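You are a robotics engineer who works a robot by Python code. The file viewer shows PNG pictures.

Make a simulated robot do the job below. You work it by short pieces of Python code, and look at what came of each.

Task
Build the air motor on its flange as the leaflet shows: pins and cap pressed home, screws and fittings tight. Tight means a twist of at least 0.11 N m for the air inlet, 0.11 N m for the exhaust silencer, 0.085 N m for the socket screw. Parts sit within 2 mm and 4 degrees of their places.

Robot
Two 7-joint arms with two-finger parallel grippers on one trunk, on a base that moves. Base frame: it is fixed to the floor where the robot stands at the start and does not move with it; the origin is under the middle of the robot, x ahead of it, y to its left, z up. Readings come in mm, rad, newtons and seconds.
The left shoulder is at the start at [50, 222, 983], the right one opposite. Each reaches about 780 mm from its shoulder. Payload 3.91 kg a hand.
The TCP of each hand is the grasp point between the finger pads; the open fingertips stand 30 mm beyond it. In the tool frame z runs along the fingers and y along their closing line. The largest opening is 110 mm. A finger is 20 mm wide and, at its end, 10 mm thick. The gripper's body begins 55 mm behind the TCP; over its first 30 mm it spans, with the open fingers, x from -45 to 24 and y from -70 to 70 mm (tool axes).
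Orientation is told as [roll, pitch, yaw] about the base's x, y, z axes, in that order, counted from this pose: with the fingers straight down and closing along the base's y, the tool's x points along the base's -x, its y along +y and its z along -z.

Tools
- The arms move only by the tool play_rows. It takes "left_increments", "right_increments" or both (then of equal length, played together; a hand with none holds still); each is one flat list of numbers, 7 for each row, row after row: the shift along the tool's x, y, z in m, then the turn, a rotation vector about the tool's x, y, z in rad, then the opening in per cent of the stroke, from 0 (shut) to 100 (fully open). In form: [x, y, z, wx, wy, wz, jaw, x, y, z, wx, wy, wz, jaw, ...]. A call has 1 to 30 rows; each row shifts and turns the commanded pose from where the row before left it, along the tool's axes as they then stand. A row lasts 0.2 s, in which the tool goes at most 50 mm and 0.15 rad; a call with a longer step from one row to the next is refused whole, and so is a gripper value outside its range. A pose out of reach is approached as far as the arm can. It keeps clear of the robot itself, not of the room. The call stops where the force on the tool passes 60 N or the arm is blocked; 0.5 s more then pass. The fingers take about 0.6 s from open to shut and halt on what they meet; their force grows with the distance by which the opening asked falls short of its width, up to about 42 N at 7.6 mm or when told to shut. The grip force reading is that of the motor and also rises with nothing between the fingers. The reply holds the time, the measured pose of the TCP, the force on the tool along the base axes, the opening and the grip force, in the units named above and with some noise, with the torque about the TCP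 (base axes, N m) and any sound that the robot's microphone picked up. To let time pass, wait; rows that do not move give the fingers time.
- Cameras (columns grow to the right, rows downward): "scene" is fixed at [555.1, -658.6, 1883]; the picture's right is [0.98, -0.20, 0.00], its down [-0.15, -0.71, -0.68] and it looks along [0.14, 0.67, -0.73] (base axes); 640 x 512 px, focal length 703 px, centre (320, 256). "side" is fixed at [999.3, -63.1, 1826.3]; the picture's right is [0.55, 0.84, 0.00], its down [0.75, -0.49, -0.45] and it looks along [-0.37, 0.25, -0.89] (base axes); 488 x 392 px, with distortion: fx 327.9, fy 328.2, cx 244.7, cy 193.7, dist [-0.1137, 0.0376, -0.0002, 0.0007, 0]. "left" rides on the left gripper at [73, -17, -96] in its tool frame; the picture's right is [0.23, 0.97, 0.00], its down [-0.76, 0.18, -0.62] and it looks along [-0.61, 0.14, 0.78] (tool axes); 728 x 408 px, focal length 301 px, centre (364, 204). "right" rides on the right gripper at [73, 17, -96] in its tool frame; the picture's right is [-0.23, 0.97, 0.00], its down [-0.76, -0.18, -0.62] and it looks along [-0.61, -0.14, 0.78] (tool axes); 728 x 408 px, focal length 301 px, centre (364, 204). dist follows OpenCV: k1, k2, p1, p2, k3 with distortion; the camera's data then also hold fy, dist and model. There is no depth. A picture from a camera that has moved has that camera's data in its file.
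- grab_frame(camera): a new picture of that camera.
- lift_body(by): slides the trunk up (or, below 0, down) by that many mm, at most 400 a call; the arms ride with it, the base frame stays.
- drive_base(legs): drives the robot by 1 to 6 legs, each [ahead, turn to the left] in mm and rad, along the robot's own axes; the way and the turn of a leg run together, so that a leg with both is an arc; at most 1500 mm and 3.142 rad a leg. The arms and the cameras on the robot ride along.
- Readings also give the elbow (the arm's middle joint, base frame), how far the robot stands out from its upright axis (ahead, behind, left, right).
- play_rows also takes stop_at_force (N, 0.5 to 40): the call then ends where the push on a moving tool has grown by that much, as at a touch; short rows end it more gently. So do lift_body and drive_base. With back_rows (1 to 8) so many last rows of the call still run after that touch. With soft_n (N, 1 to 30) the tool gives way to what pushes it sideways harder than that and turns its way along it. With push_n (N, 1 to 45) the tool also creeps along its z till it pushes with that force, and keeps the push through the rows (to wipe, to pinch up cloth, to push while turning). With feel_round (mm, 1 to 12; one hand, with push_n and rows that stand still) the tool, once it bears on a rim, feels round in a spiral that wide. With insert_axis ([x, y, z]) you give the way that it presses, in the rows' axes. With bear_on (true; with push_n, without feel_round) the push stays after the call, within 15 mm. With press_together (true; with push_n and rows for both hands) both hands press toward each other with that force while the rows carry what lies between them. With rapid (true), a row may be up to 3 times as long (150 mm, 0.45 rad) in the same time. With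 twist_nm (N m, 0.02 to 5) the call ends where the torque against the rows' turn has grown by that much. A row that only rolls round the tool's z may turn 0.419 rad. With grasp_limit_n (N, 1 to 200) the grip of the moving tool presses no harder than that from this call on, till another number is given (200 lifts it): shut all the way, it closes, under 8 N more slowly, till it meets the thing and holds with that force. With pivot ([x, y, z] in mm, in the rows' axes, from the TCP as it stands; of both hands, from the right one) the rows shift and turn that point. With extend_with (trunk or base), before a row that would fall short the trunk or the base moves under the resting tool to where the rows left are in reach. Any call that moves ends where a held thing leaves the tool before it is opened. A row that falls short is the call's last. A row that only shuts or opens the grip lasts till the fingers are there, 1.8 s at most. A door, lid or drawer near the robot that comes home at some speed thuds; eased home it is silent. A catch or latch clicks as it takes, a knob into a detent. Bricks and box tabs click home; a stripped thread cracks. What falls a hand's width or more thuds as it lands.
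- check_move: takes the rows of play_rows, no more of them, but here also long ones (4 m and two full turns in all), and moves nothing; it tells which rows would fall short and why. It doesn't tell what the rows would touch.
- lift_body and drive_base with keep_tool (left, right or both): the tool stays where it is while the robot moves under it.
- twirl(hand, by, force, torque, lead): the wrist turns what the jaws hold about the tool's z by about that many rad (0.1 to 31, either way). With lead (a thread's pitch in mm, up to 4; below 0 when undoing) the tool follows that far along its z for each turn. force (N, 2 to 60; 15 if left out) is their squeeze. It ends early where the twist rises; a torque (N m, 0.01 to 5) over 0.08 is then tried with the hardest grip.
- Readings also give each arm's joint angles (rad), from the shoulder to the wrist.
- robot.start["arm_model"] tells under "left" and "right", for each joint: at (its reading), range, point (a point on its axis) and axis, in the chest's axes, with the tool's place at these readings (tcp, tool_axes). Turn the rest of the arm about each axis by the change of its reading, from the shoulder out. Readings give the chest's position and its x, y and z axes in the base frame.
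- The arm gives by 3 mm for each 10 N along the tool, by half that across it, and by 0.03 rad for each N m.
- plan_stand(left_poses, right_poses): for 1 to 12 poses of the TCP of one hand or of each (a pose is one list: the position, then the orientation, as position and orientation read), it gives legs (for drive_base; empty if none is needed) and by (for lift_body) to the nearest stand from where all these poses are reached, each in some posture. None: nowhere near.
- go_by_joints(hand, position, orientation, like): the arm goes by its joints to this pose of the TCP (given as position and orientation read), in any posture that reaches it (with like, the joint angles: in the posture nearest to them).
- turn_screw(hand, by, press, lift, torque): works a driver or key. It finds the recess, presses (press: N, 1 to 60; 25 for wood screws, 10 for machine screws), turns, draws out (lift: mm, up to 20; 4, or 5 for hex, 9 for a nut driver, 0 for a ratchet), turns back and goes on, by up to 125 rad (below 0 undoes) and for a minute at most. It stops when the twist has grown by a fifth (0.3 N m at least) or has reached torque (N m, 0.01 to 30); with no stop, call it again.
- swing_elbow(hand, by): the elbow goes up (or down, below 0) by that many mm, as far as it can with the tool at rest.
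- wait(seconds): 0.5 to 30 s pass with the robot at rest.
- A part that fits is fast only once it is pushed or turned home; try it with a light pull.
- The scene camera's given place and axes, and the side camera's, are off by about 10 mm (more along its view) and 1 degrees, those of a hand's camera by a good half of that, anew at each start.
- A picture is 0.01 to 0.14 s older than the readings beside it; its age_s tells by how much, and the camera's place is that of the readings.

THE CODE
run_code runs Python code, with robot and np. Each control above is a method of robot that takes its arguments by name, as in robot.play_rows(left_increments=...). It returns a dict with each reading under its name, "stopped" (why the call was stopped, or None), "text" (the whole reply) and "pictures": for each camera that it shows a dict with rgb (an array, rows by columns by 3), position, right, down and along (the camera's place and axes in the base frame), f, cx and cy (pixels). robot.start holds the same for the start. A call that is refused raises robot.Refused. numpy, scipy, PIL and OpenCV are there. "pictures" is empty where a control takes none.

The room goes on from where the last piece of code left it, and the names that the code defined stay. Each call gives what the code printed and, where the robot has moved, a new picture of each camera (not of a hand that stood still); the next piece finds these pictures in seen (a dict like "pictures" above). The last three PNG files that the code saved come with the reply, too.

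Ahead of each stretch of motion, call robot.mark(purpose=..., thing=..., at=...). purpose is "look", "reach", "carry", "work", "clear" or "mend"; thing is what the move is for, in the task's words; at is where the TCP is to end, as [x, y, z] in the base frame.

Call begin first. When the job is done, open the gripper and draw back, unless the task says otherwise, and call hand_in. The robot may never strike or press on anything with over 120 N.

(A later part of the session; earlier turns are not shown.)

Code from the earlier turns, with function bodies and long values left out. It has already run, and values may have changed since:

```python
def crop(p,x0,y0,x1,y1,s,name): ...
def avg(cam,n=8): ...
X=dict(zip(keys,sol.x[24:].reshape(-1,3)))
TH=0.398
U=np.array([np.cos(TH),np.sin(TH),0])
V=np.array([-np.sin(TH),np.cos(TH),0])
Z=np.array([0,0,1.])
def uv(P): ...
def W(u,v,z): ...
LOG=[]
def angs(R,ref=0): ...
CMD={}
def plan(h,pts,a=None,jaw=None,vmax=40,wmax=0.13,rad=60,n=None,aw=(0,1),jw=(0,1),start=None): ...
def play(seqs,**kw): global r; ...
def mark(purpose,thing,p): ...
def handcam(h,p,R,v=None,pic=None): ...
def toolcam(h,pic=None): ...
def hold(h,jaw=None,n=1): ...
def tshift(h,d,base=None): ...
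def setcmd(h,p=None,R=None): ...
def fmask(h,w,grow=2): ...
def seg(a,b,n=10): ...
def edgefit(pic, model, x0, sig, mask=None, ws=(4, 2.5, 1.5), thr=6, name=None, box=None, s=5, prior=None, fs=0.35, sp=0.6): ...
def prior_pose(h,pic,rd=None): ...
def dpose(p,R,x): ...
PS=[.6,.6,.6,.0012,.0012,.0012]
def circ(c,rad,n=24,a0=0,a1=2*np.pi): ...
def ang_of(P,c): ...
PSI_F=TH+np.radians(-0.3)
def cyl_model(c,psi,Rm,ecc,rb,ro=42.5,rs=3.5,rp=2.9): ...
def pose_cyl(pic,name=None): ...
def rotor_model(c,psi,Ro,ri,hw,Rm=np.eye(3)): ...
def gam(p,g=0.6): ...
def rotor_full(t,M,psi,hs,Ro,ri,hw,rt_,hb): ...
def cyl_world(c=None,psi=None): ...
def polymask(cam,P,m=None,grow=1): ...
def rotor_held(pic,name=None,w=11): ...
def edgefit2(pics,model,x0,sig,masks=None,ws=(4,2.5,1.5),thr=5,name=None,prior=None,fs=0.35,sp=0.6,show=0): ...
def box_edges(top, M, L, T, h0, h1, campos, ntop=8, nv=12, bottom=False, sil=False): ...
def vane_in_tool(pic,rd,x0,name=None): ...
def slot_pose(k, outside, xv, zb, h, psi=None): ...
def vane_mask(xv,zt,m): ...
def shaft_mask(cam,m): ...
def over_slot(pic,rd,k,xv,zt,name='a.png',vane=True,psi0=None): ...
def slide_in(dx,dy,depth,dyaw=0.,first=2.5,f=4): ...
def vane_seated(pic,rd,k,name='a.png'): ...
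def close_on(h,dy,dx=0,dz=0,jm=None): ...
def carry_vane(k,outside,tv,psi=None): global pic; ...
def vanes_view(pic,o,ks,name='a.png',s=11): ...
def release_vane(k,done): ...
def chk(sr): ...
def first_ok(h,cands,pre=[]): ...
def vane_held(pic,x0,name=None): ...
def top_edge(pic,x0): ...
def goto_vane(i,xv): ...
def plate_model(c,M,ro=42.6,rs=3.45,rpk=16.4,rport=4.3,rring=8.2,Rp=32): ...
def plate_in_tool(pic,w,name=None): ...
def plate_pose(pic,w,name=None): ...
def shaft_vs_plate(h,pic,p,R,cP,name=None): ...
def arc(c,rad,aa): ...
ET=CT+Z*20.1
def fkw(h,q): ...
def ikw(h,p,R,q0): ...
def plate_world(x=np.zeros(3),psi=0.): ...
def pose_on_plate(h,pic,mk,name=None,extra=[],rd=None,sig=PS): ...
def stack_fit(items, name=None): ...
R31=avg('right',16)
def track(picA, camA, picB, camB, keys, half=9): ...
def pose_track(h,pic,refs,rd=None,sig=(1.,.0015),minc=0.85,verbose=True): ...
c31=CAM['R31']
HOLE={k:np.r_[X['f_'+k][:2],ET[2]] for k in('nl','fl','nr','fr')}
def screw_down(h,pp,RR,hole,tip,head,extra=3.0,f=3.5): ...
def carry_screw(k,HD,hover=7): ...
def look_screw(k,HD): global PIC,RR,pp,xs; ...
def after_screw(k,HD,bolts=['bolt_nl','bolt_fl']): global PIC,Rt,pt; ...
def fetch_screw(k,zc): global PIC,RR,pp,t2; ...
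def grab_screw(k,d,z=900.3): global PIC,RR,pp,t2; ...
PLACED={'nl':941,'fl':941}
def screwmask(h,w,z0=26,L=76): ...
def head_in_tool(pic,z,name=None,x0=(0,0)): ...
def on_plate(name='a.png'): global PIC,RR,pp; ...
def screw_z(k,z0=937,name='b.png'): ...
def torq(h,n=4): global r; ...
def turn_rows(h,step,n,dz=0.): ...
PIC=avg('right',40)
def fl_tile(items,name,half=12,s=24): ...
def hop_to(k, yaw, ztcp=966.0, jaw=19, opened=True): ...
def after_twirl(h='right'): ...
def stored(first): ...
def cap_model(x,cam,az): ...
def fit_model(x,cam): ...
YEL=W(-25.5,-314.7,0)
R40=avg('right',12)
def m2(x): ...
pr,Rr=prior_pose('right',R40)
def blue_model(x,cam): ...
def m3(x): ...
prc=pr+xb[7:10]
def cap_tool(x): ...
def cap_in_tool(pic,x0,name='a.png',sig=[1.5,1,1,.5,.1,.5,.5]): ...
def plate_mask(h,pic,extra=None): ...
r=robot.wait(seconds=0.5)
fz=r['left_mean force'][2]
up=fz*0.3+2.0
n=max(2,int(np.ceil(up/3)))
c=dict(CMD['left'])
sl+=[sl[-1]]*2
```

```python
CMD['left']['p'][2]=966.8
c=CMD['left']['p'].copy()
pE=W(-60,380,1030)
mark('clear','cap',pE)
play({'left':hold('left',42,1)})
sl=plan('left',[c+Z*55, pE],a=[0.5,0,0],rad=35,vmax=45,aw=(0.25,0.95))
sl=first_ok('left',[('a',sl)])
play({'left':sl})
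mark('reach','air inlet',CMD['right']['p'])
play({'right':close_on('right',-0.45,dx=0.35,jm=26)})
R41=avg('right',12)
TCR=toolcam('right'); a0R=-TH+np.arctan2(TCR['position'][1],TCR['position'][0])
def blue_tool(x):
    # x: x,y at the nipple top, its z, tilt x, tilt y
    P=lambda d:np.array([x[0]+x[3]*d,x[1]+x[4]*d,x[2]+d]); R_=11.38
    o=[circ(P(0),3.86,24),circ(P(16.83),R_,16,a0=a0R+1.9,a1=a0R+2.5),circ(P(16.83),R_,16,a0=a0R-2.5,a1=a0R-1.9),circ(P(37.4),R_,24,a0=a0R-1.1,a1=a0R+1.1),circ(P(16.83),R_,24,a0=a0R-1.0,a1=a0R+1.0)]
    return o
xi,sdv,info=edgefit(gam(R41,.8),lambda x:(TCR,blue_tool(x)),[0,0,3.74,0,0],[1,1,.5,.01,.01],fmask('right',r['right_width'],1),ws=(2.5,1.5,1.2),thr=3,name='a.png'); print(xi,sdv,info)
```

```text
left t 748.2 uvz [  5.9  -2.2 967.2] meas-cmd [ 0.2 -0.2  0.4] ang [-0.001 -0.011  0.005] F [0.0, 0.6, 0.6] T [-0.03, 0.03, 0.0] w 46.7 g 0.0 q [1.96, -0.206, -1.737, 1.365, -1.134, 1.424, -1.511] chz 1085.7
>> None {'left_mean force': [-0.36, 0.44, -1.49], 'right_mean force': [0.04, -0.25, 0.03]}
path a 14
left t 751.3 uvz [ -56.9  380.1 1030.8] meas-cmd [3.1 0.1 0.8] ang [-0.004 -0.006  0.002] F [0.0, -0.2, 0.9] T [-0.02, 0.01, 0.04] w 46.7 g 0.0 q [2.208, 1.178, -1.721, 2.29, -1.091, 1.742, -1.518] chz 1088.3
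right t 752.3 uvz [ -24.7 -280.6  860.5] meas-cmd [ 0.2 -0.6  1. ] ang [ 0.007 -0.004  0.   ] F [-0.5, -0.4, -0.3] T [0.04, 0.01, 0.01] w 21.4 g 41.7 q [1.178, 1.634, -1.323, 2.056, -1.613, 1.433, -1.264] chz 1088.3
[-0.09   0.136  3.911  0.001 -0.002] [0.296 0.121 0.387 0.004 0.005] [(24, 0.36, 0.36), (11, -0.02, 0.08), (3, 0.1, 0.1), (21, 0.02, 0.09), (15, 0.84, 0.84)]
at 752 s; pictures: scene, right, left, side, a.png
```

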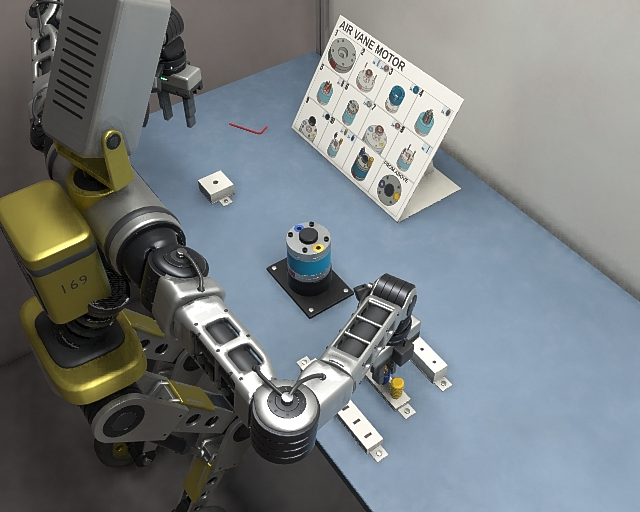

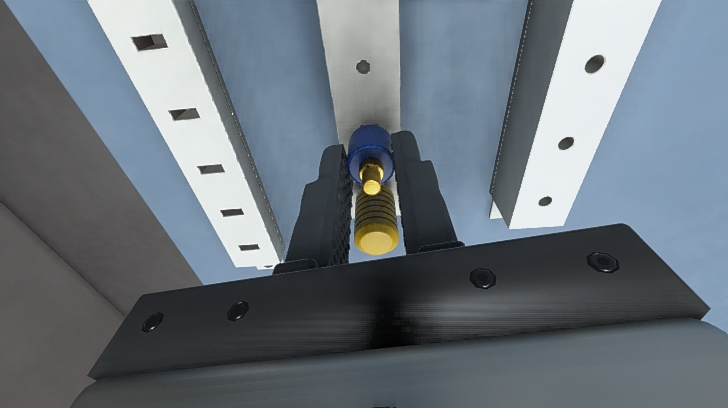

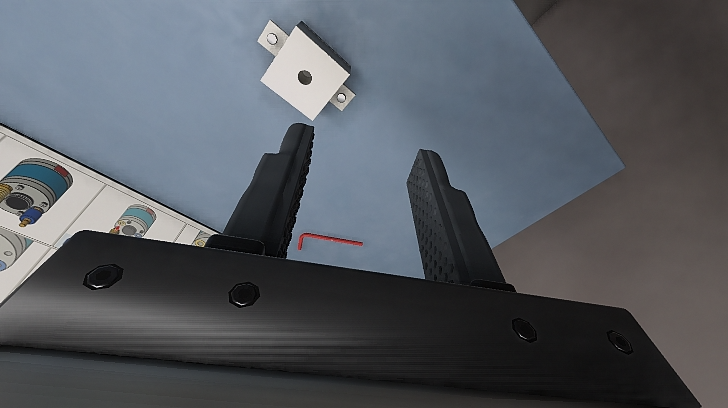

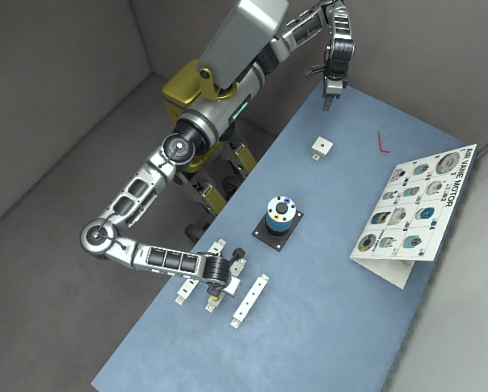

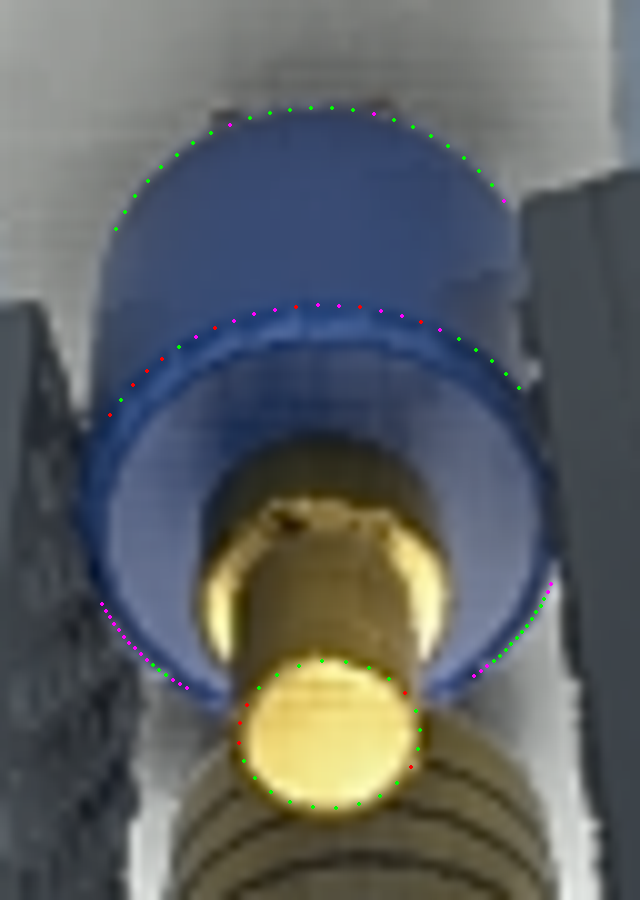

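```python
ang=PSI_F+0.001+0.006
PORT={'b':ET+32.04*np.array([-np.sin(ang),np.cos(ang),0]),'y':ET-32.04*np.array([-np.sin(ang),np.cos(ang),0])}
print(uv(PORT['b']),uv(PORT['y']))
c=CMD['right']['p'].copy(); offR=c-(prc+Rr@np.array([0.35,-0.45,0])); print(uv(c)-uv(c-offR))
p=PORT['b']+Z*(60+5)+0.9*U-0.9*V
sr=plan('right',[c+Z*75, W(-5,-90,1022), np.r_[p[:2],1022], p],a=[-1.4,0,0],rad=35,vmax=40)
sr+=[sr[-1]]*2
print(np.array([uv(s['p']) for s in sr]).round(0).tolist())
sr=first_ok('right',[('a',sr)])
mark('carry','air inlet',PORT['b']+Z*57)
play({'right':sr})
R42=avg('right',16)
xi,sdv,info=edgefit(gam(R42,.8),lambda x:(TCR,blue_tool(x)),xi,[1,1,.5,.01,.01],fmask('right',r['right_width'],1),ws=(2.5,1.5,1.2),thr=3); print(xi,sdv,info)
crop(gam(R42,.8),290,60,450,220,6,'b.png')
bodyP=np.vstack([circ([0,0,z],11.8,24)[0] for z in(20,50)]+[circ([0,0,3],4.5,12)[0]]+[circ([0,0,60],5.5,12)[0]])
def plate_mask(h,pic,extra=None,more=[]):
    m=fmask(h,r[h+'_width']); cam=handcam(h,*prior_pose(h,pic))
    for k,z in PLACED.items(): m=polymask(cam,np.vstack([circ(np.r_[HOLE[k][:2],zz],5.5,12)[0] for zz in(930,z)]),m,1)
    m=polymask(cam,np.vstack([circ(ET+Z*zz,18.8,24)[0] for zz in(0,12)]),m,1)
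    for P in more: m=polymask(cam,P,m,1)
    if extra is not None: m=polymask(toolcam(h),extra,m,1)
    return m
capc_=[circ(ET+Z*12.1,16.6,40)]
pp,RR,dps=pose_on_plate('right',R42,plate_mask('right',R42,bodyP),'a.png')
print(uv(pp),angs(RR,-1.4),'port in tool',(PORT['b']-pp)@RR,'cmd',uv(CMD['right']['p']))
```

```text
[  5.833  30.623 930.263] [  5.946 -33.457 930.263]
[ 0.451 -0.363 -1.053]
[[-25.0, -280.0, 864.0], [-25.0, -280.0, 877.0], [-25.0, -280.0, 899.0], [-24.0, -273.0, 928.0], [-21.0, -243.0, 952.0], [-17.0, -207.0, 968.0], [-14.0, -172.0, 984.0], [-10.0, -136.0, 1001.0], [-6.0, -100.0, 1016.0], [-2.0, -61.0, 1022.0], [2.0, -23.0, 1022.0], [5.0, 8.0, 1021.0], [6.0, 27.0, 1012.0], [7.0, 30.0, 1000.0], [7.0, 30.0, 995.0], [7.0, 30.0, 995.0], [7.0, 30.0, 995.0]]
path a 17
right t 755.8 uvz [  4.6  29.3 997.7] meas-cmd [-2.1 -0.5  2.4] ang [ 0.006  0.001 -0.001] F [0.1, 0.4, -0.5] T [-0.02, 0.0, -0.01] w 21.4 g 42.2 q [1.751, 0.654, -1.415, 2.051, -1.316, 1.737, -0.311] chz 1087.9
>> None {'left_mean force': [-0.08, -0.04, 0.27], 'right_mean force': [0.13, -0.15, -0.64]}
[-0.301  0.188  4.192  0.001 -0.006] [0.303 0.127 0.397 0.005 0.005] [(21, 0.23, 0.23), (15, 0.03, 0.17), (1, -0.25, 0.25), (16, -0.07, 0.12), (14, 1.0, 1.0)]
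pose [-0.205  0.138 -0.288  0.     0.    -0.     0.004] [(125, 0.19)]
[  5.109  30.354 996.451] [-1.394 -0.    -0.002] port in tool [ 0.123  0.898 66.186] cmd [  6.733  29.723 995.263]
at 756 s; pictures: scene, right, side, b.png, a.png
```

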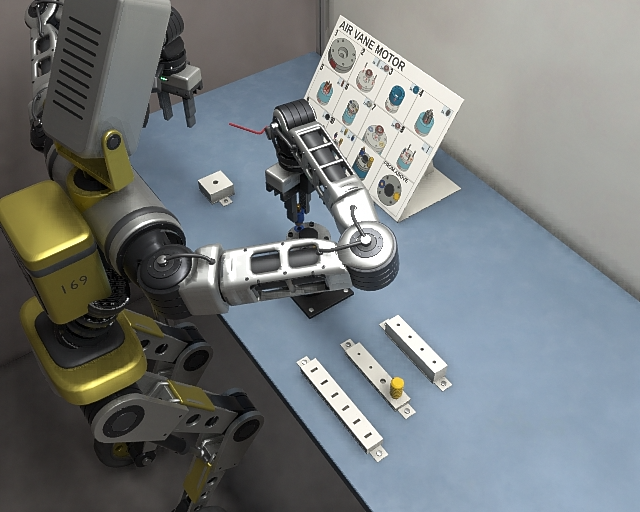

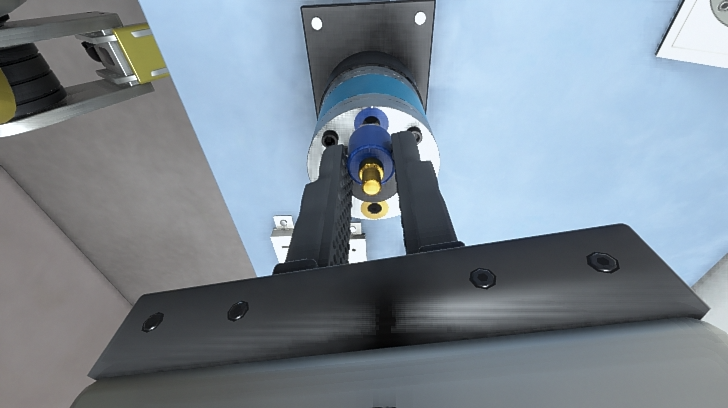

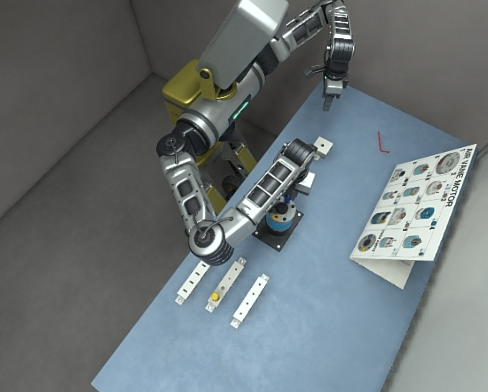

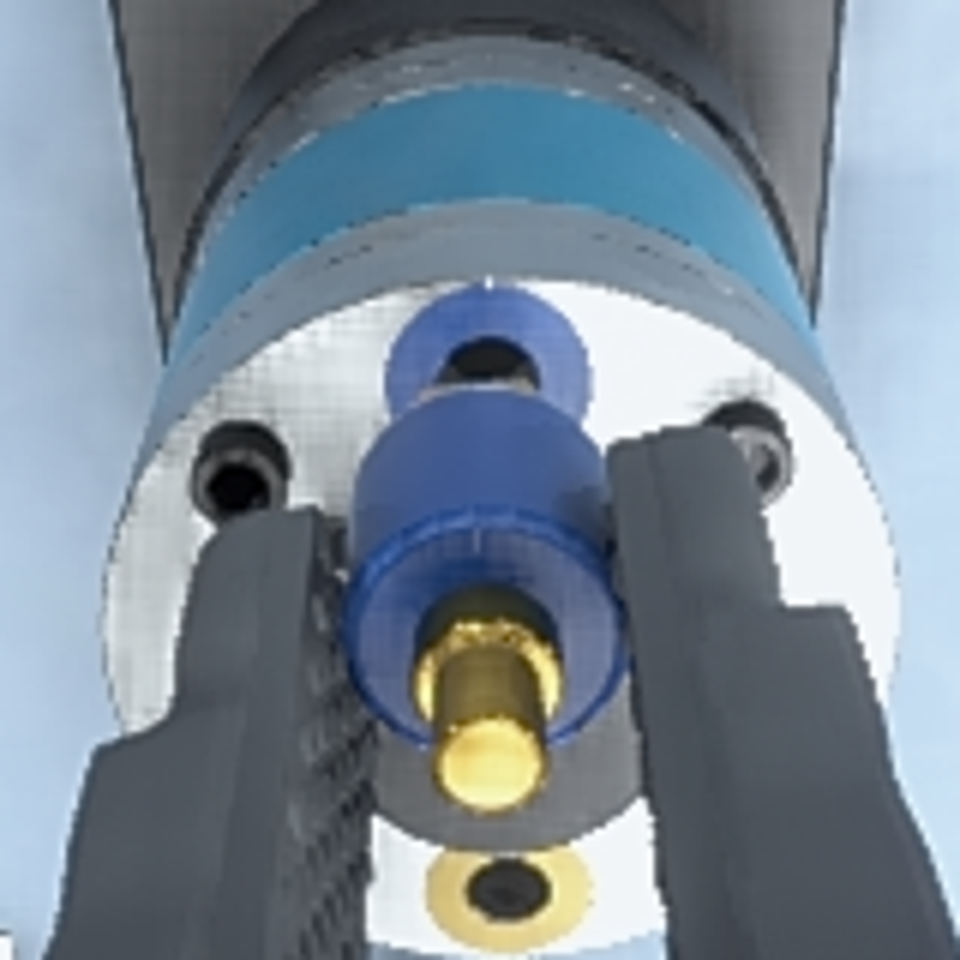

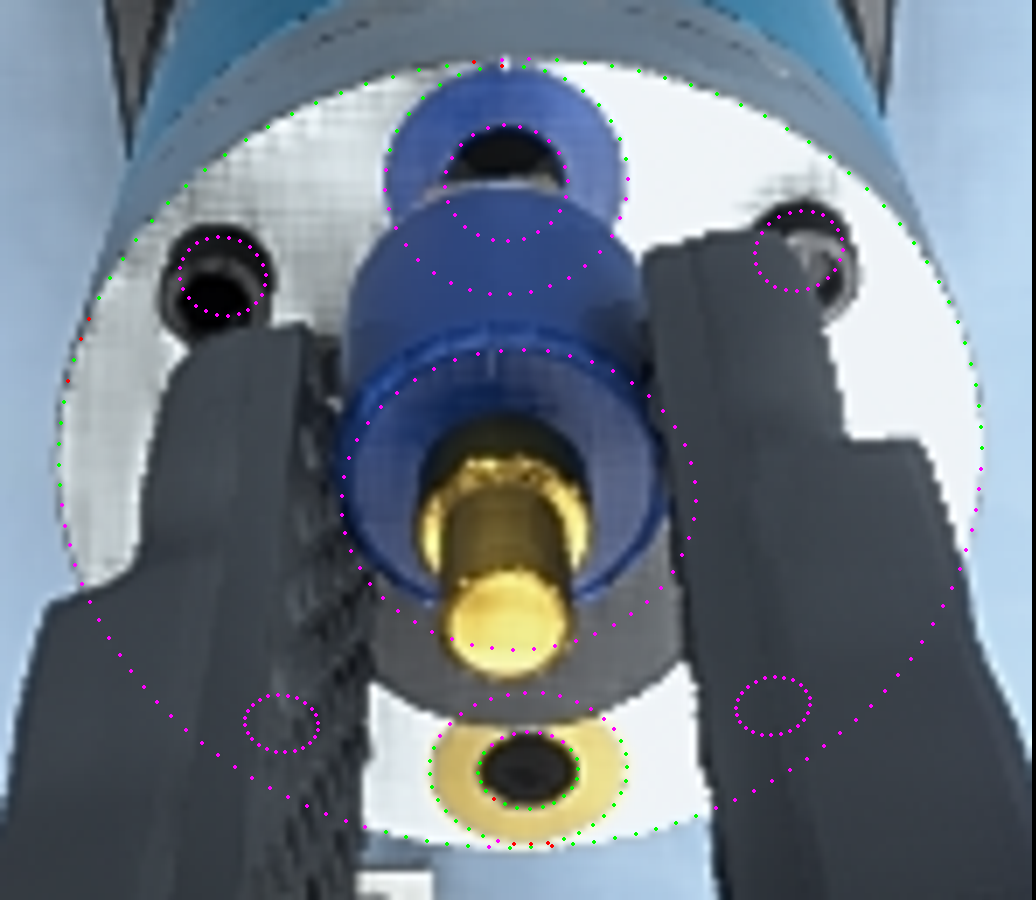

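```python
c=dict(CMD['right']); p0=tshift('right',[0.3,0.8,0])
sr=[dict(c,p=p0-Z*s_) for s_ in (2.5,5,7,8.5,10,11.2,12.4,13.6,14.8,16,17.2)]
mark('carry','air inlet',PORT['b']+Z*55)
play({'right':sr},stop_at_force=4)
def look_fit(k,name='a.png',more=[]):
    global PIC,pp,RR
    PIC=avg('right',12)
    pp,RR,dps=pose_on_plate('right',PIC,plate_mask('right',PIC,bodyP,more),name)
    print(uv(pp),angs(RR,CMD['right']['a'][0]),'port in tool',(PORT[k]-pp)@RR,'cmd',uv(CMD['right']['p']))
look_fit('b')
xi2,sdv,info=edgefit(gam(PIC,.8),lambda x:(TCR,blue_tool(x)),xi,[1,1,.5,.01,.01],fmask('right',r['right_width'],1),ws=(2.5,1.5,1.2),thr=3); print(xi2)
```

```text
right t 758.4 uvz [  6.1  28.6 983.3] meas-cmd [-1.4 -1.5  5.2] ang [ 0.006 -0.001 -0.001] F [2.9, 0.6, 0.4] T [-0.04, -0.02, 0.0] w 21.4 g 42.5 q [1.724, 0.658, -1.431, 2.066, -1.351, 1.717, -0.307] chz 1087.9
>> stopped in row 10 (right hand): the force on the tool changed by as much as was asked; the commanded pose now lies on the row's line, as far along as the tool got {'stopped in row 10 (right hand)': "the force on the tool changed by as much as was asked; the commanded pose now lies on the row's line, as far along as the tool got"}
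pose [-1.044  0.784  0.01   0.     0.    -0.     0.001] [(100, 0.19)]
[  5.8    30.29  982.726] [-1.395 -0.001 -0.001] port in tool [ 0.293  0.158 52.463] cmd [  7.47   30.154 978.063]
[-0.225  0.3    4.207  0.016 -0.003]
at 758 s; pictures: scene, right, side, a.png
```

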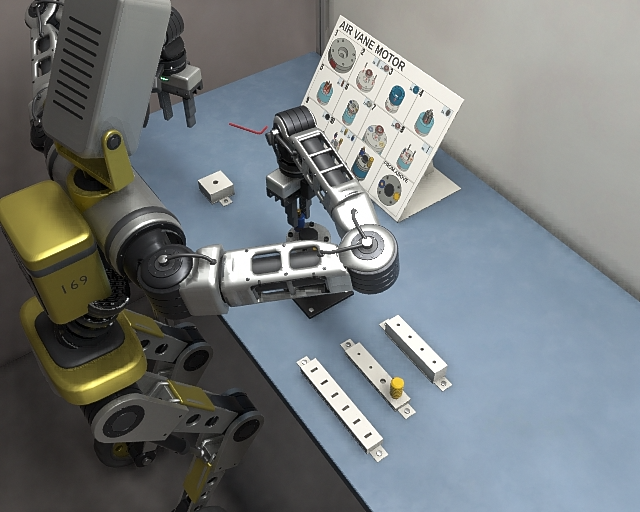

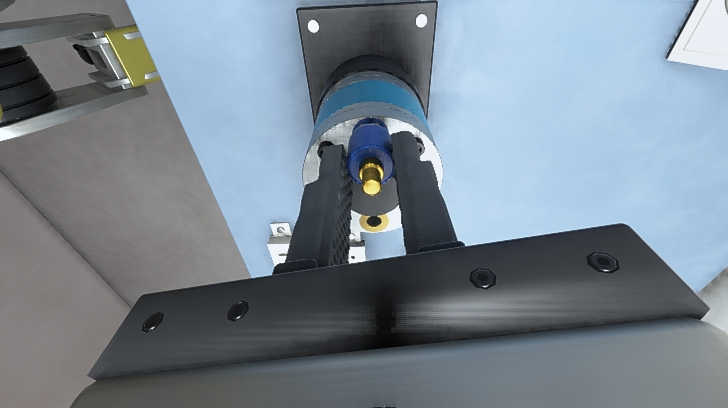

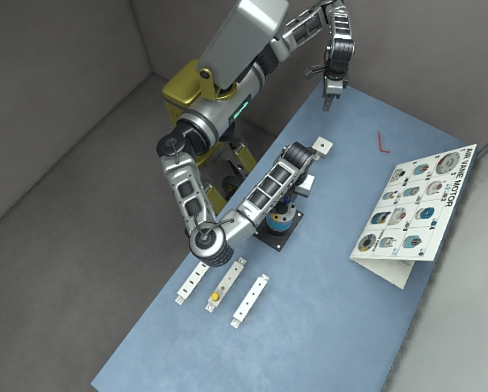

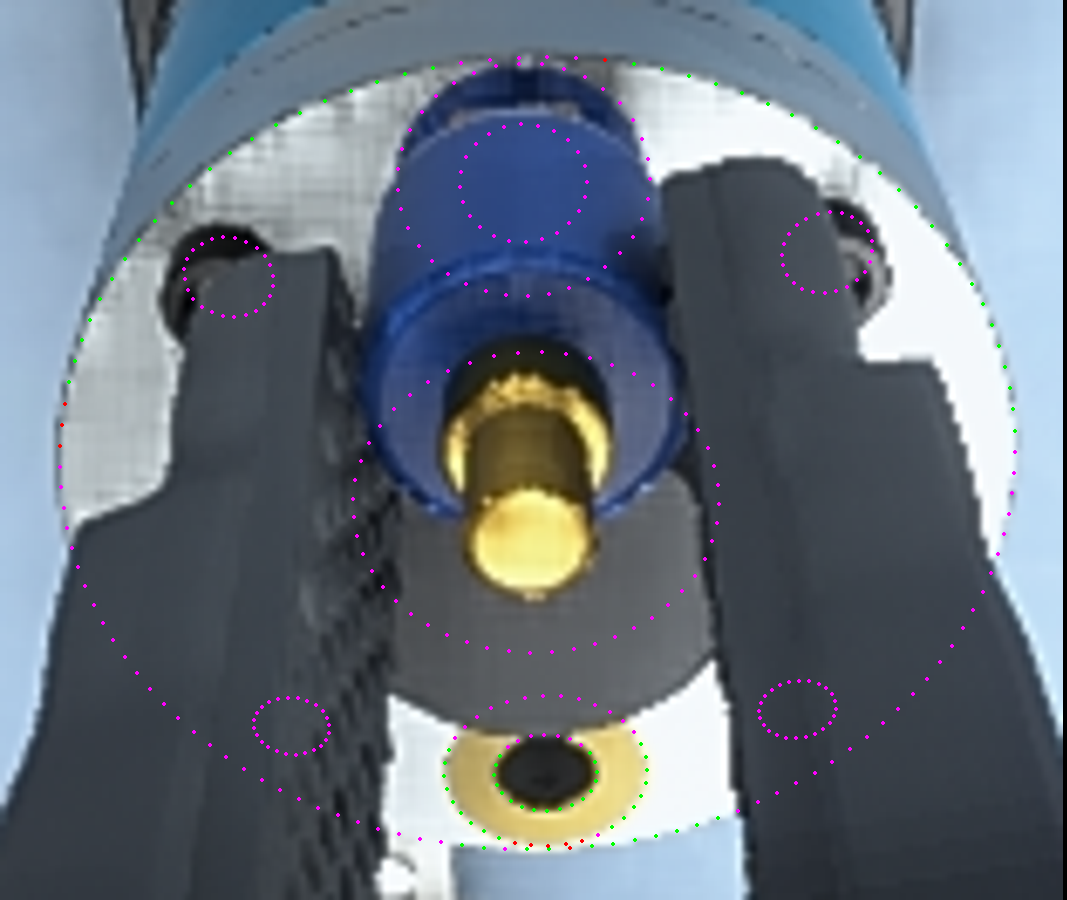

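```python
mark('work','air inlet',PORT['b']+Z*50)
r=robot.twirl(hand='right',by=31,force=20,torque=0.15,lead=0.9); LOG.append(r)
after_twirl(); look_fit('b')
def blue_world(k='b',name='b.png'):
    cam=handcam('right',pp,RR); P0=uv(PORT[k])
    x,sdv,info=edgefit(gam(PIC,.8),lambda x:(cam,blue_model([P0[0]+x[0],P0[1]+x[1],x[2]+45.81,3.86,x[2]+28.98,11.38,x[2]+8.41],cam)),[0,0,931],[.15,.15,3],fmask('right',r['right_width'],1),ws=(4,2.5,1.5),thr=3,name=name); print('inlet shoulder',x,sdv,info)
blue_world()
```

```text
t: 818.8
right_position: [715.5, 281.7, 982.0]
right_orientation: [-0.015, 0.0, -2.95]
right_contact_force: [-0.5, -0.4, 0.0]
right_mean force: [-0.26, 0.24, 0.05]
right_ft_torque: [0.04, 0.01, 0.0]
right_width: 34.7
right_finger_force: 0.2
right_joint angles: [1.503, 0.625, -1.19, 2.075, -1.452, 1.878, 1.672]
right_elbow: [773.9, 11.4, 1076.2]
chest position: [347.5, 243.2, 1087.9]
fingers rolled: 17.82
strokes: 8
stopped: the twist at the wrist rose to the torque asked for
pose [-0.754  0.206 -0.56   0.     0.    -0.     0.002] [(137, 0.13)]
[  5.608  30.304 980.621] [-3.348  0.001 -0.017] port in tool [ 0.205  0.484 50.357] cmd [  6.53   29.111 982.   ]
inlet shoulder [  0.016  -0.106 930.422] [0.115 0.065 0.229] [(24, 0.61, 0.73), (24, -0.08, 0.09), (21, -0.08, 0.11), (20, 0.23, 0.23), (8, 0.01, 0.16), (8, 0.0, 0.1)]
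at 819 s; pictures: scene, right, side, a.png, b.png
```

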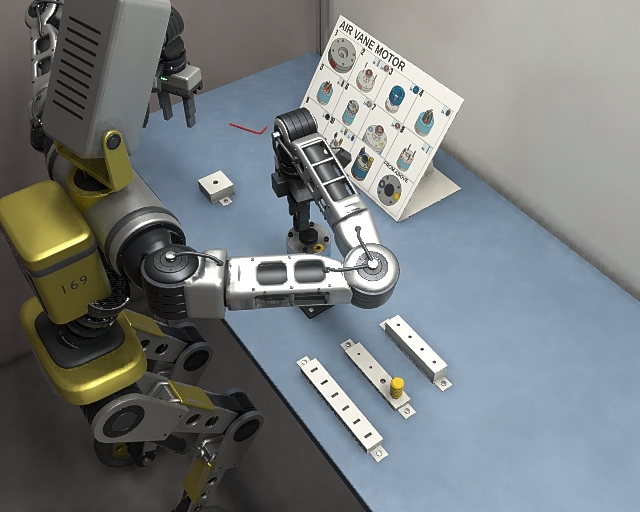

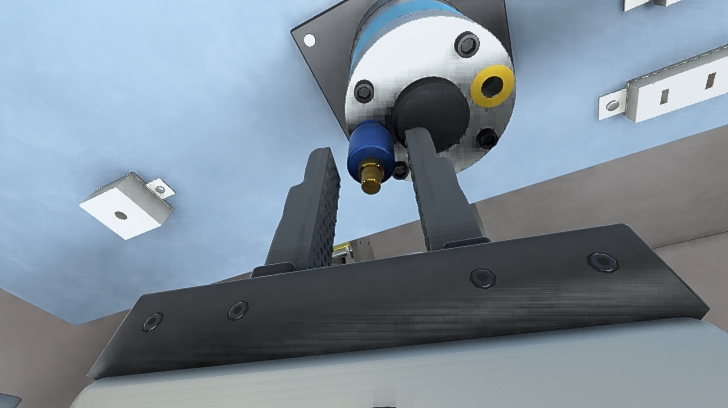

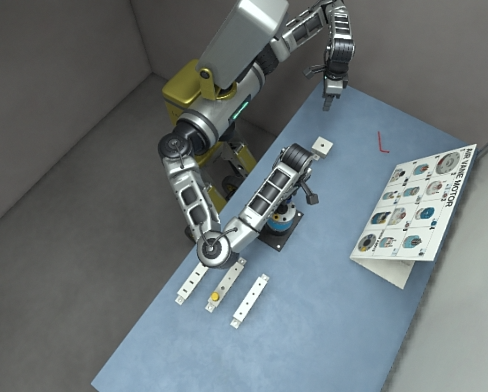

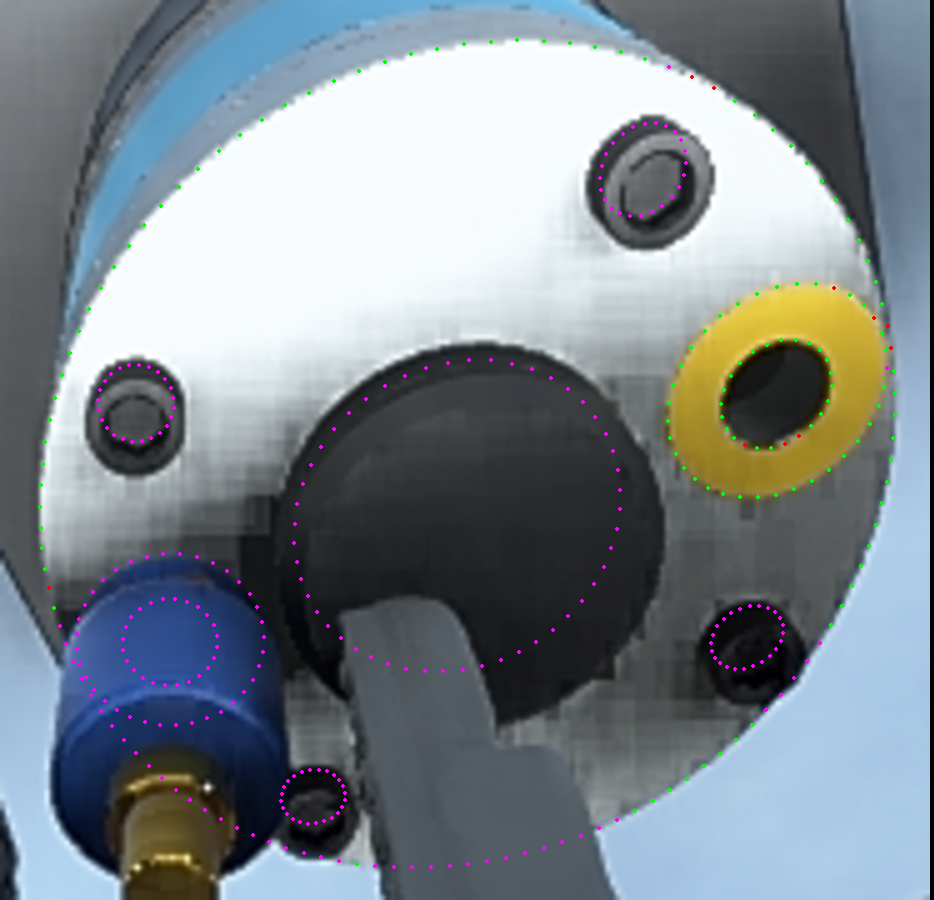

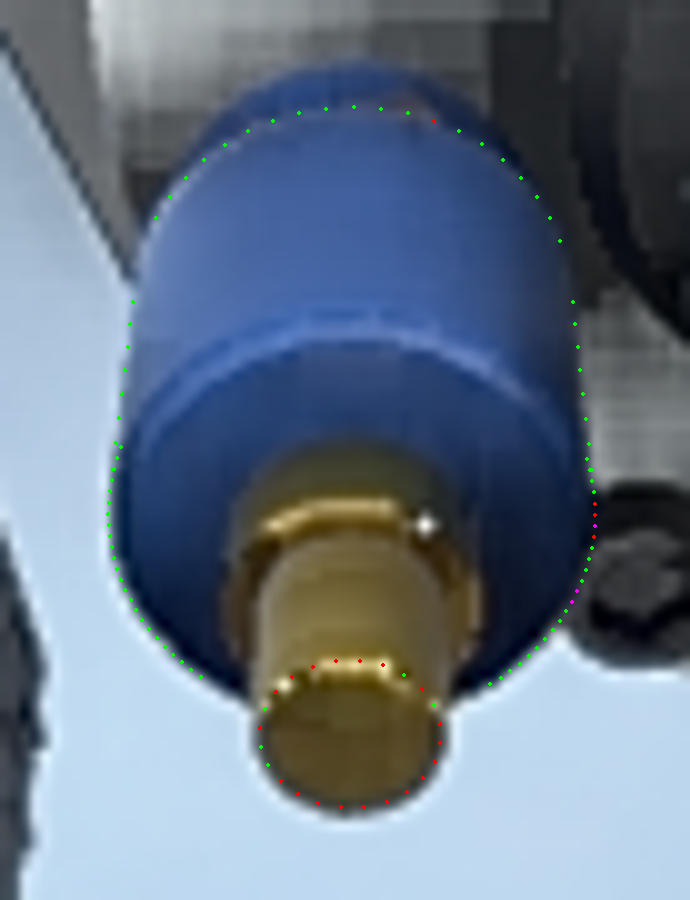

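```python
c=CMD['right']['p'].copy(); off=c-pp; print(uv(c)-uv(pp))
p=YEL+Z*861.5+0.3*U-0.6*V
sr=plan('right',[c+Z*60, W(-15,-200,1000), np.r_[p[:2],935], p],a=[-1.45,0,0],jaw=34,rad=30,aw=(0.12,0.85),wmax=0.14)
sr+=[sr[-1]]
print(np.array([np.r_[uv(s['p']),s['a'][0]] for s in sr]).round(1).tolist())
sr=first_ok('right',[('a',sr)])
mark('reach','exhaust silencer',YEL+Z*862)
play({'right':sr})
R43=avg('right',12)
pr,Rr=prior_pose('right',R43); print(uv(pr))
def yel_model(x,cam):
    y=W(x[0],x[1],0); ay=ang_of(cam['position'],y)
    o=[circ(y+Z*x[2],x[3],20,a0=ay-1.5,a1=ay+1.5),circ(y+Z*x[4],x[5],24,a0=ay+1.7,a1=ay+4.6)]
    ha=np.arccos(x[6]/np.linalg.norm((cam['position']-y)[:2]))
    for s_ in(-1,1):
        e=x[6]*np.array([np.cos(ay+s_*ha+TH),np.sin(ay+s_*ha+TH),0]); o.append(seg(y+e+Z*823,y+e+Z*(x[4]-3),10))
    return o
def m4(x):
    c2=handcam('right',pr+x[7:10],Rr)
    return [(c31,yel_model(x,c31)),(c2,yel_model(x,c2)),(cr2,yel_model(x,cr2))]
cr2=handcam('right',prc,prior_pose('right',R40,LOG[[i for i,l in enumerate(LOG) if abs(l['t']-734.6)<0.05][0]])[1])
xy,sdv,info=edgefit2([gam(R31,.8),gam(R43,.8),gam(R40,.8)],m4,[-25.6,-314.9,854.7,8.6,852.7,11.05,11.4,0,0,0],[1,1,2,1,2,1,1,.6,.6,.6],None,ws=(4,2.5,1.5),thr=3,name='a.png'); print(xy,sdv,info)
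prc2=pr+xy[7:10]; print('top in tool',(W(xy[0],xy[1],xy[2])-prc2)@Rr,'rack top',(W(xy[0],xy[1],811)-prc2)@Rr)
```

```text
[ 0.921 -1.193  1.379]
[[6.5, 29.1, 984.4, -3.3], [6.5, 29.1, 991.5, -3.3], [6.5, 29.1, 1003.3, -3.3], [6.5, 28.5, 1019.8, -3.3], [5.4, 16.6, 1036.1, -3.2], [3.0, -8.9, 1035.0, -3.0], [0.2, -38.7, 1029.6, -2.9], [-2.7, -69.2, 1024.0, -2.8], [-5.6, -99.8, 1018.4, -2.6], [-8.5, -130.3, 1012.8, -2.5], [-11.3, -160.9, 1007.2, -2.4], [-14.2, -191.2, 1000.4, -2.2], [-16.8, -219.9, 988.6, -2.1], [-19.2, -247.1, 973.5, -1.9], [-21.6, -274.2, 958.2, -1.8], [-23.8, -299.8, 942.2, -1.7], [-25.0, -313.3, 920.4, -1.5], [-25.2, -315.3, 899.3, -1.5], [-25.2, -315.3, 882.8, -1.4], [-25.2, -315.3, 871.0, -1.4], [-25.2, -315.3, 863.9, -1.4], [-25.2, -315.3, 861.5, -1.4], [-25.2, -315.3, 861.5, -1.4]]
path a 23
right t 823.5 uvz [ -26.5 -313.9  858.3] meas-cmd [-1.3  1.4 -3.2] ang [-0.001 -0.001  0.003] F [0.2, 0.3, -0.9] T [0.04, -0.02, -0.01] w 36.8 g 0.2 q [1.318, 1.676, -1.468, 1.977, -1.606, 1.421, -1.375] chz 1087.4
[ -26.364 -313.915  858.238]
[ -25.677 -315.733  854.555    8.117  852.616   10.958   11.501   -0.324    0.056   -0.18 ] [0.07  0.292 0.332 0.129 0.367 0.192 0.065 0.129 0.294 0.41 ] [(63, 0.31), (63, 0.21), (64, 0.18)]
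top in tool [-2.097  0.707  3.505] rack top [-2.105  0.554 47.06 ]
at 824 s; pictures: scene, right, side, a.png
```

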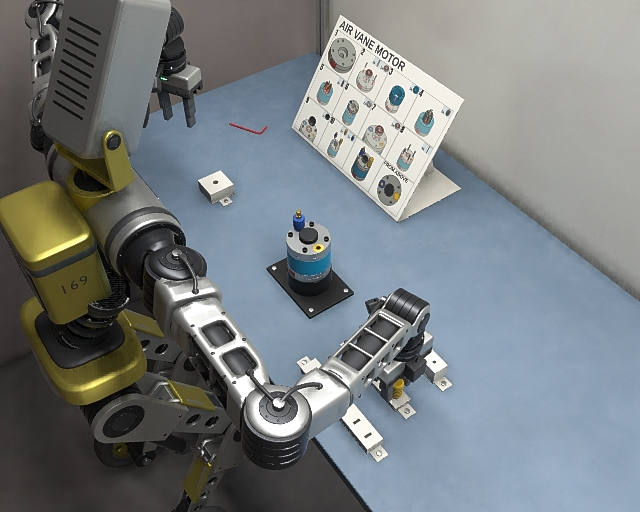

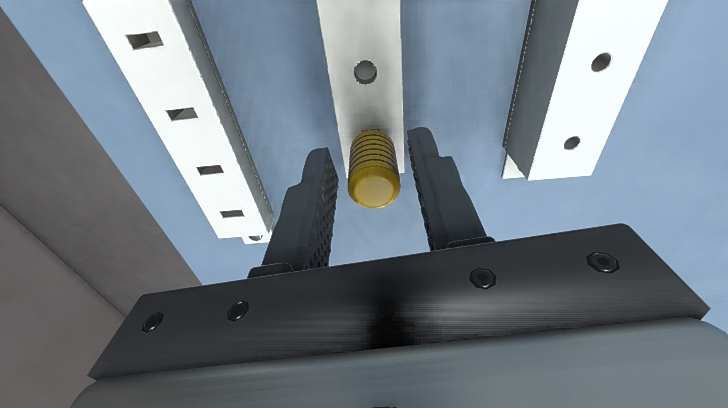

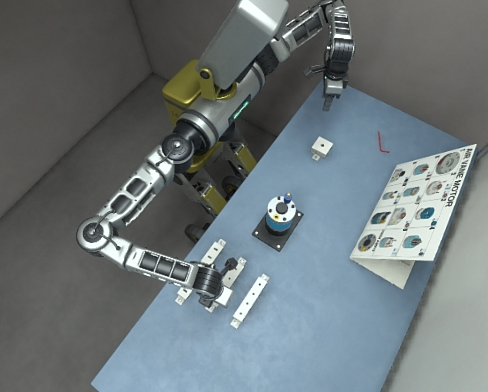

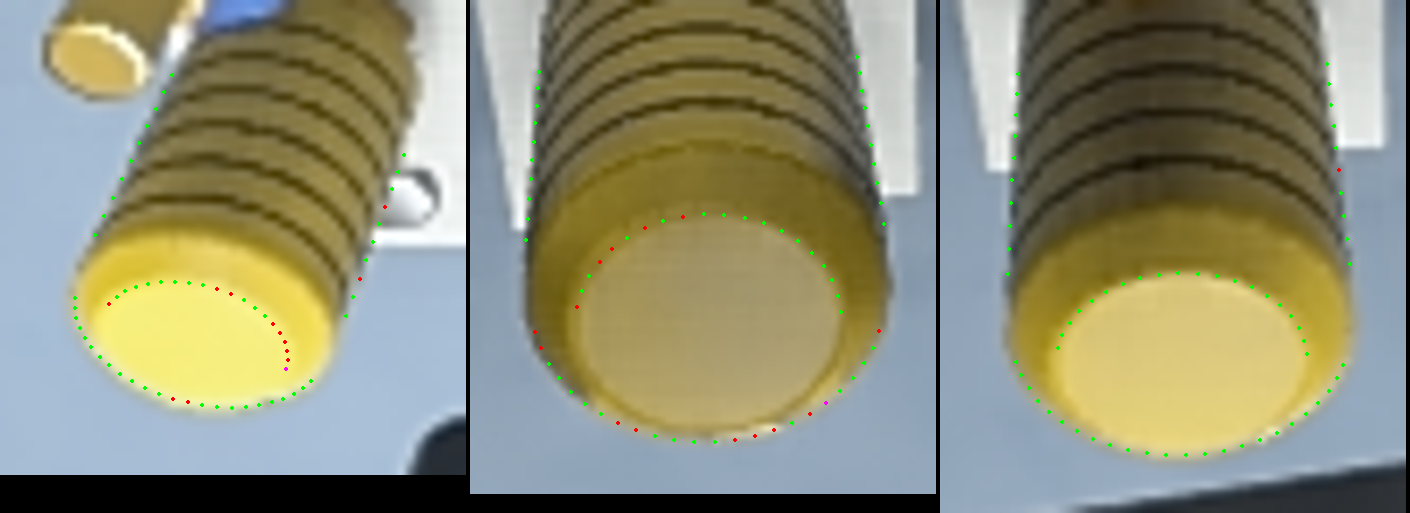

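```python
c43=handcam('right',prc2,Rr)
def m5(x): return c43,[circ(W(x[0],x[1],811),x[2],32)]
xh,sdv,info=edgefit(R43,m5,[-25.5,-279.7,5.2],[2,2,1],None,ws=(3,1.5)); print('empty hole',xh,info)
mark('reach','exhaust silencer',YEL+Z*859)
play({'right':close_on('right',0.65,dx=-1.8,jm=27)})
R44=avg('right',12)
def yel_tool(x):
    P=lambda d:np.array([x[0]+x[3]*d,x[1]+x[4]*d,x[2]+d])
    return [circ(P(0),x[5],40),circ(P(3.2),11.5,20,a0=a0R-1.2,a1=a0R+1.2)]
def yel_in_tool(pic,x0,name='a.png'):
    x,sdv,info=edgefit(gam(pic,.8),lambda x:(TCR,yel_tool(x)),x0,[1.5,1,.3,.001,.001,.5],fmask('right',r['right_width'],1),ws=(2.5,1.5,1.2),thr=2,name=name); print(x,info); return x
pr5,Rr5=prior_pose('right',R44); print(uv(pr5))
xs_=yel_in_tool(R44,[0,0,pr5[2]-854.6,0,0,8.2])
crop(gam(R44,.8),320,110,420,220,8,'b.png')
```

```text
empty hole [ -25.481 -279.248    5.313] [(32, 0.01, 0.11)]
right t 824.2 uvz [ -25.9 -316.2  859.2] meas-cmd [-1.6  0.8 -2.3] ang [-0.001 -0.001  0.003] F [0.2, 1.1, -1.0] T [0.04, -0.01, 0.0] w 21.5 g 42.2 q [1.318, 1.674, -1.466, 1.967, -1.602, 1.421, -1.384] chz 1087.4
[ -25.6   -315.996  858.65 ]
[-0.934 -0.187  4.02  -0.    -0.     8.53 ] [(21, -0.01, 0.21), (5, 1.09, 1.09)]
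at 824 s; pictures: scene, right, side, a.png, b.png
```

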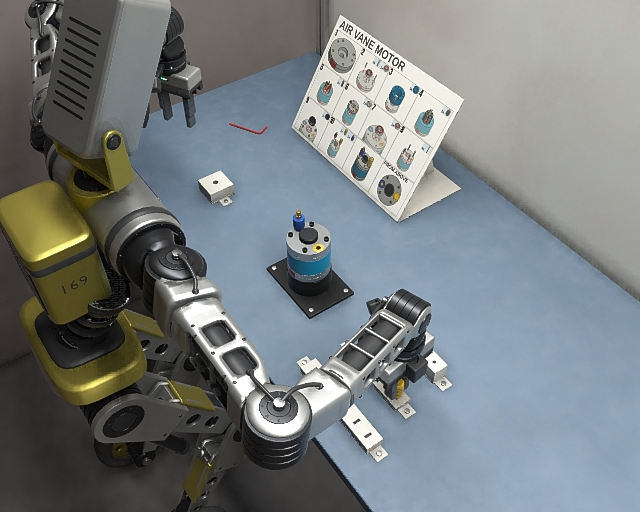

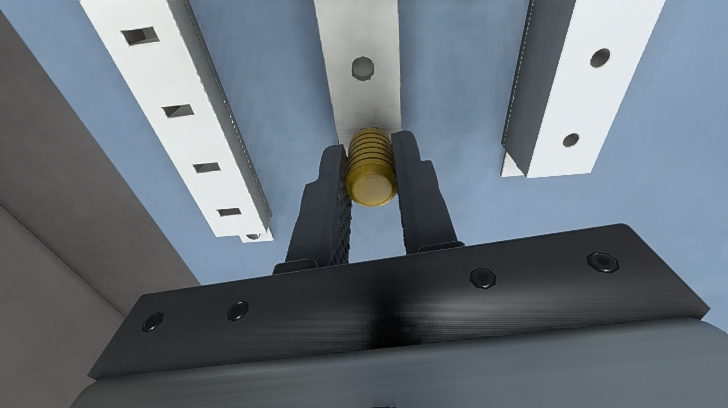

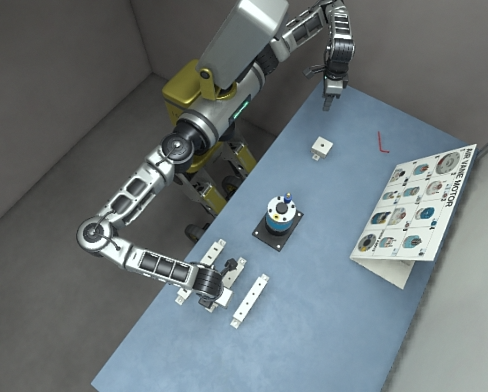

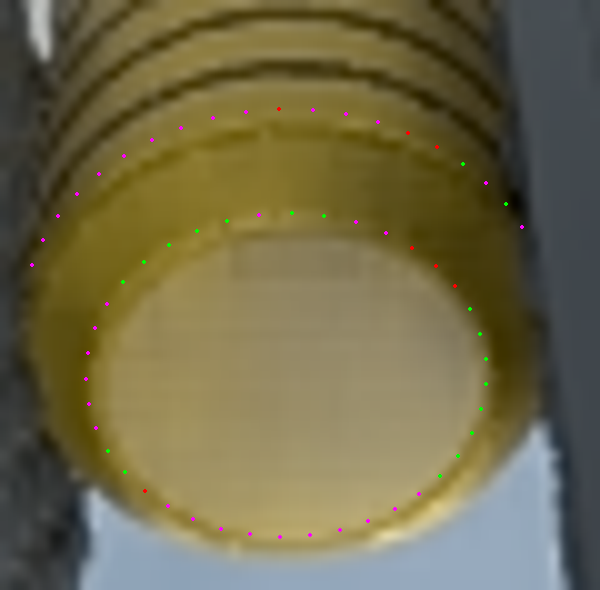

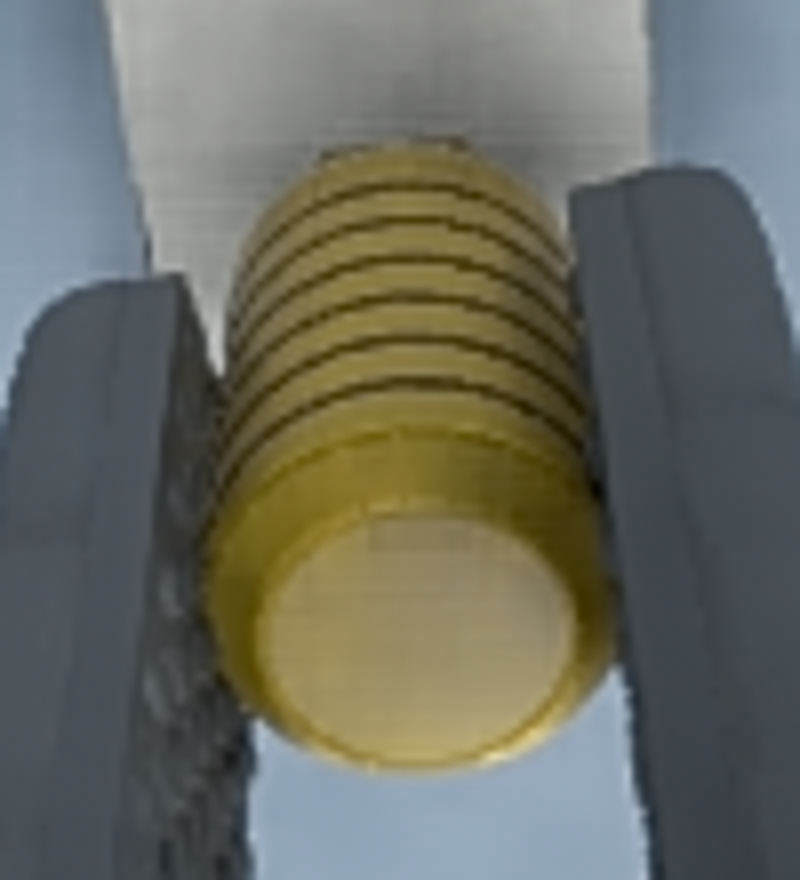

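```python
def m6(x):
    cam=handcam('right',*dpose(pr5,Rr5,x))
    return [(cam,[circ(W(-25.45,-279.3,811),5.31,32),circ(np.r_[X['s3'][:2],834.8],x[6],24),circ(np.r_[X['s4'][:2],834.8],x[6],24)])]
x6,sdv,info=edgefit2([R44],m6,[0]*6+[3.3],PS+[.5],None,ws=(4,2.5,1.5),name='a.png'); print(x6,sdv,info)
p6,R6=dpose(pr5,Rr5,x6); print(uv(p6))
SIL=(W(-25.65,-315.3,811)-p6)@R6; print('silencer shoulder in tool',SIL,'top',(W(-25.65,-315.3,854.6)-p6)@R6)
```

```text
[-0.092  0.448 -0.737  0.     0.     0.     3.313] [0.108 0.074 0.163 0.001 0.001 0.001 0.044] [(80, 0.19)]
[ -25.512 -315.548  857.912]
silencer shoulder in tool [ 0.166 -0.208 46.912] top [ 0.255 -0.115  3.313]
at 824 s; pictures: a.png
```

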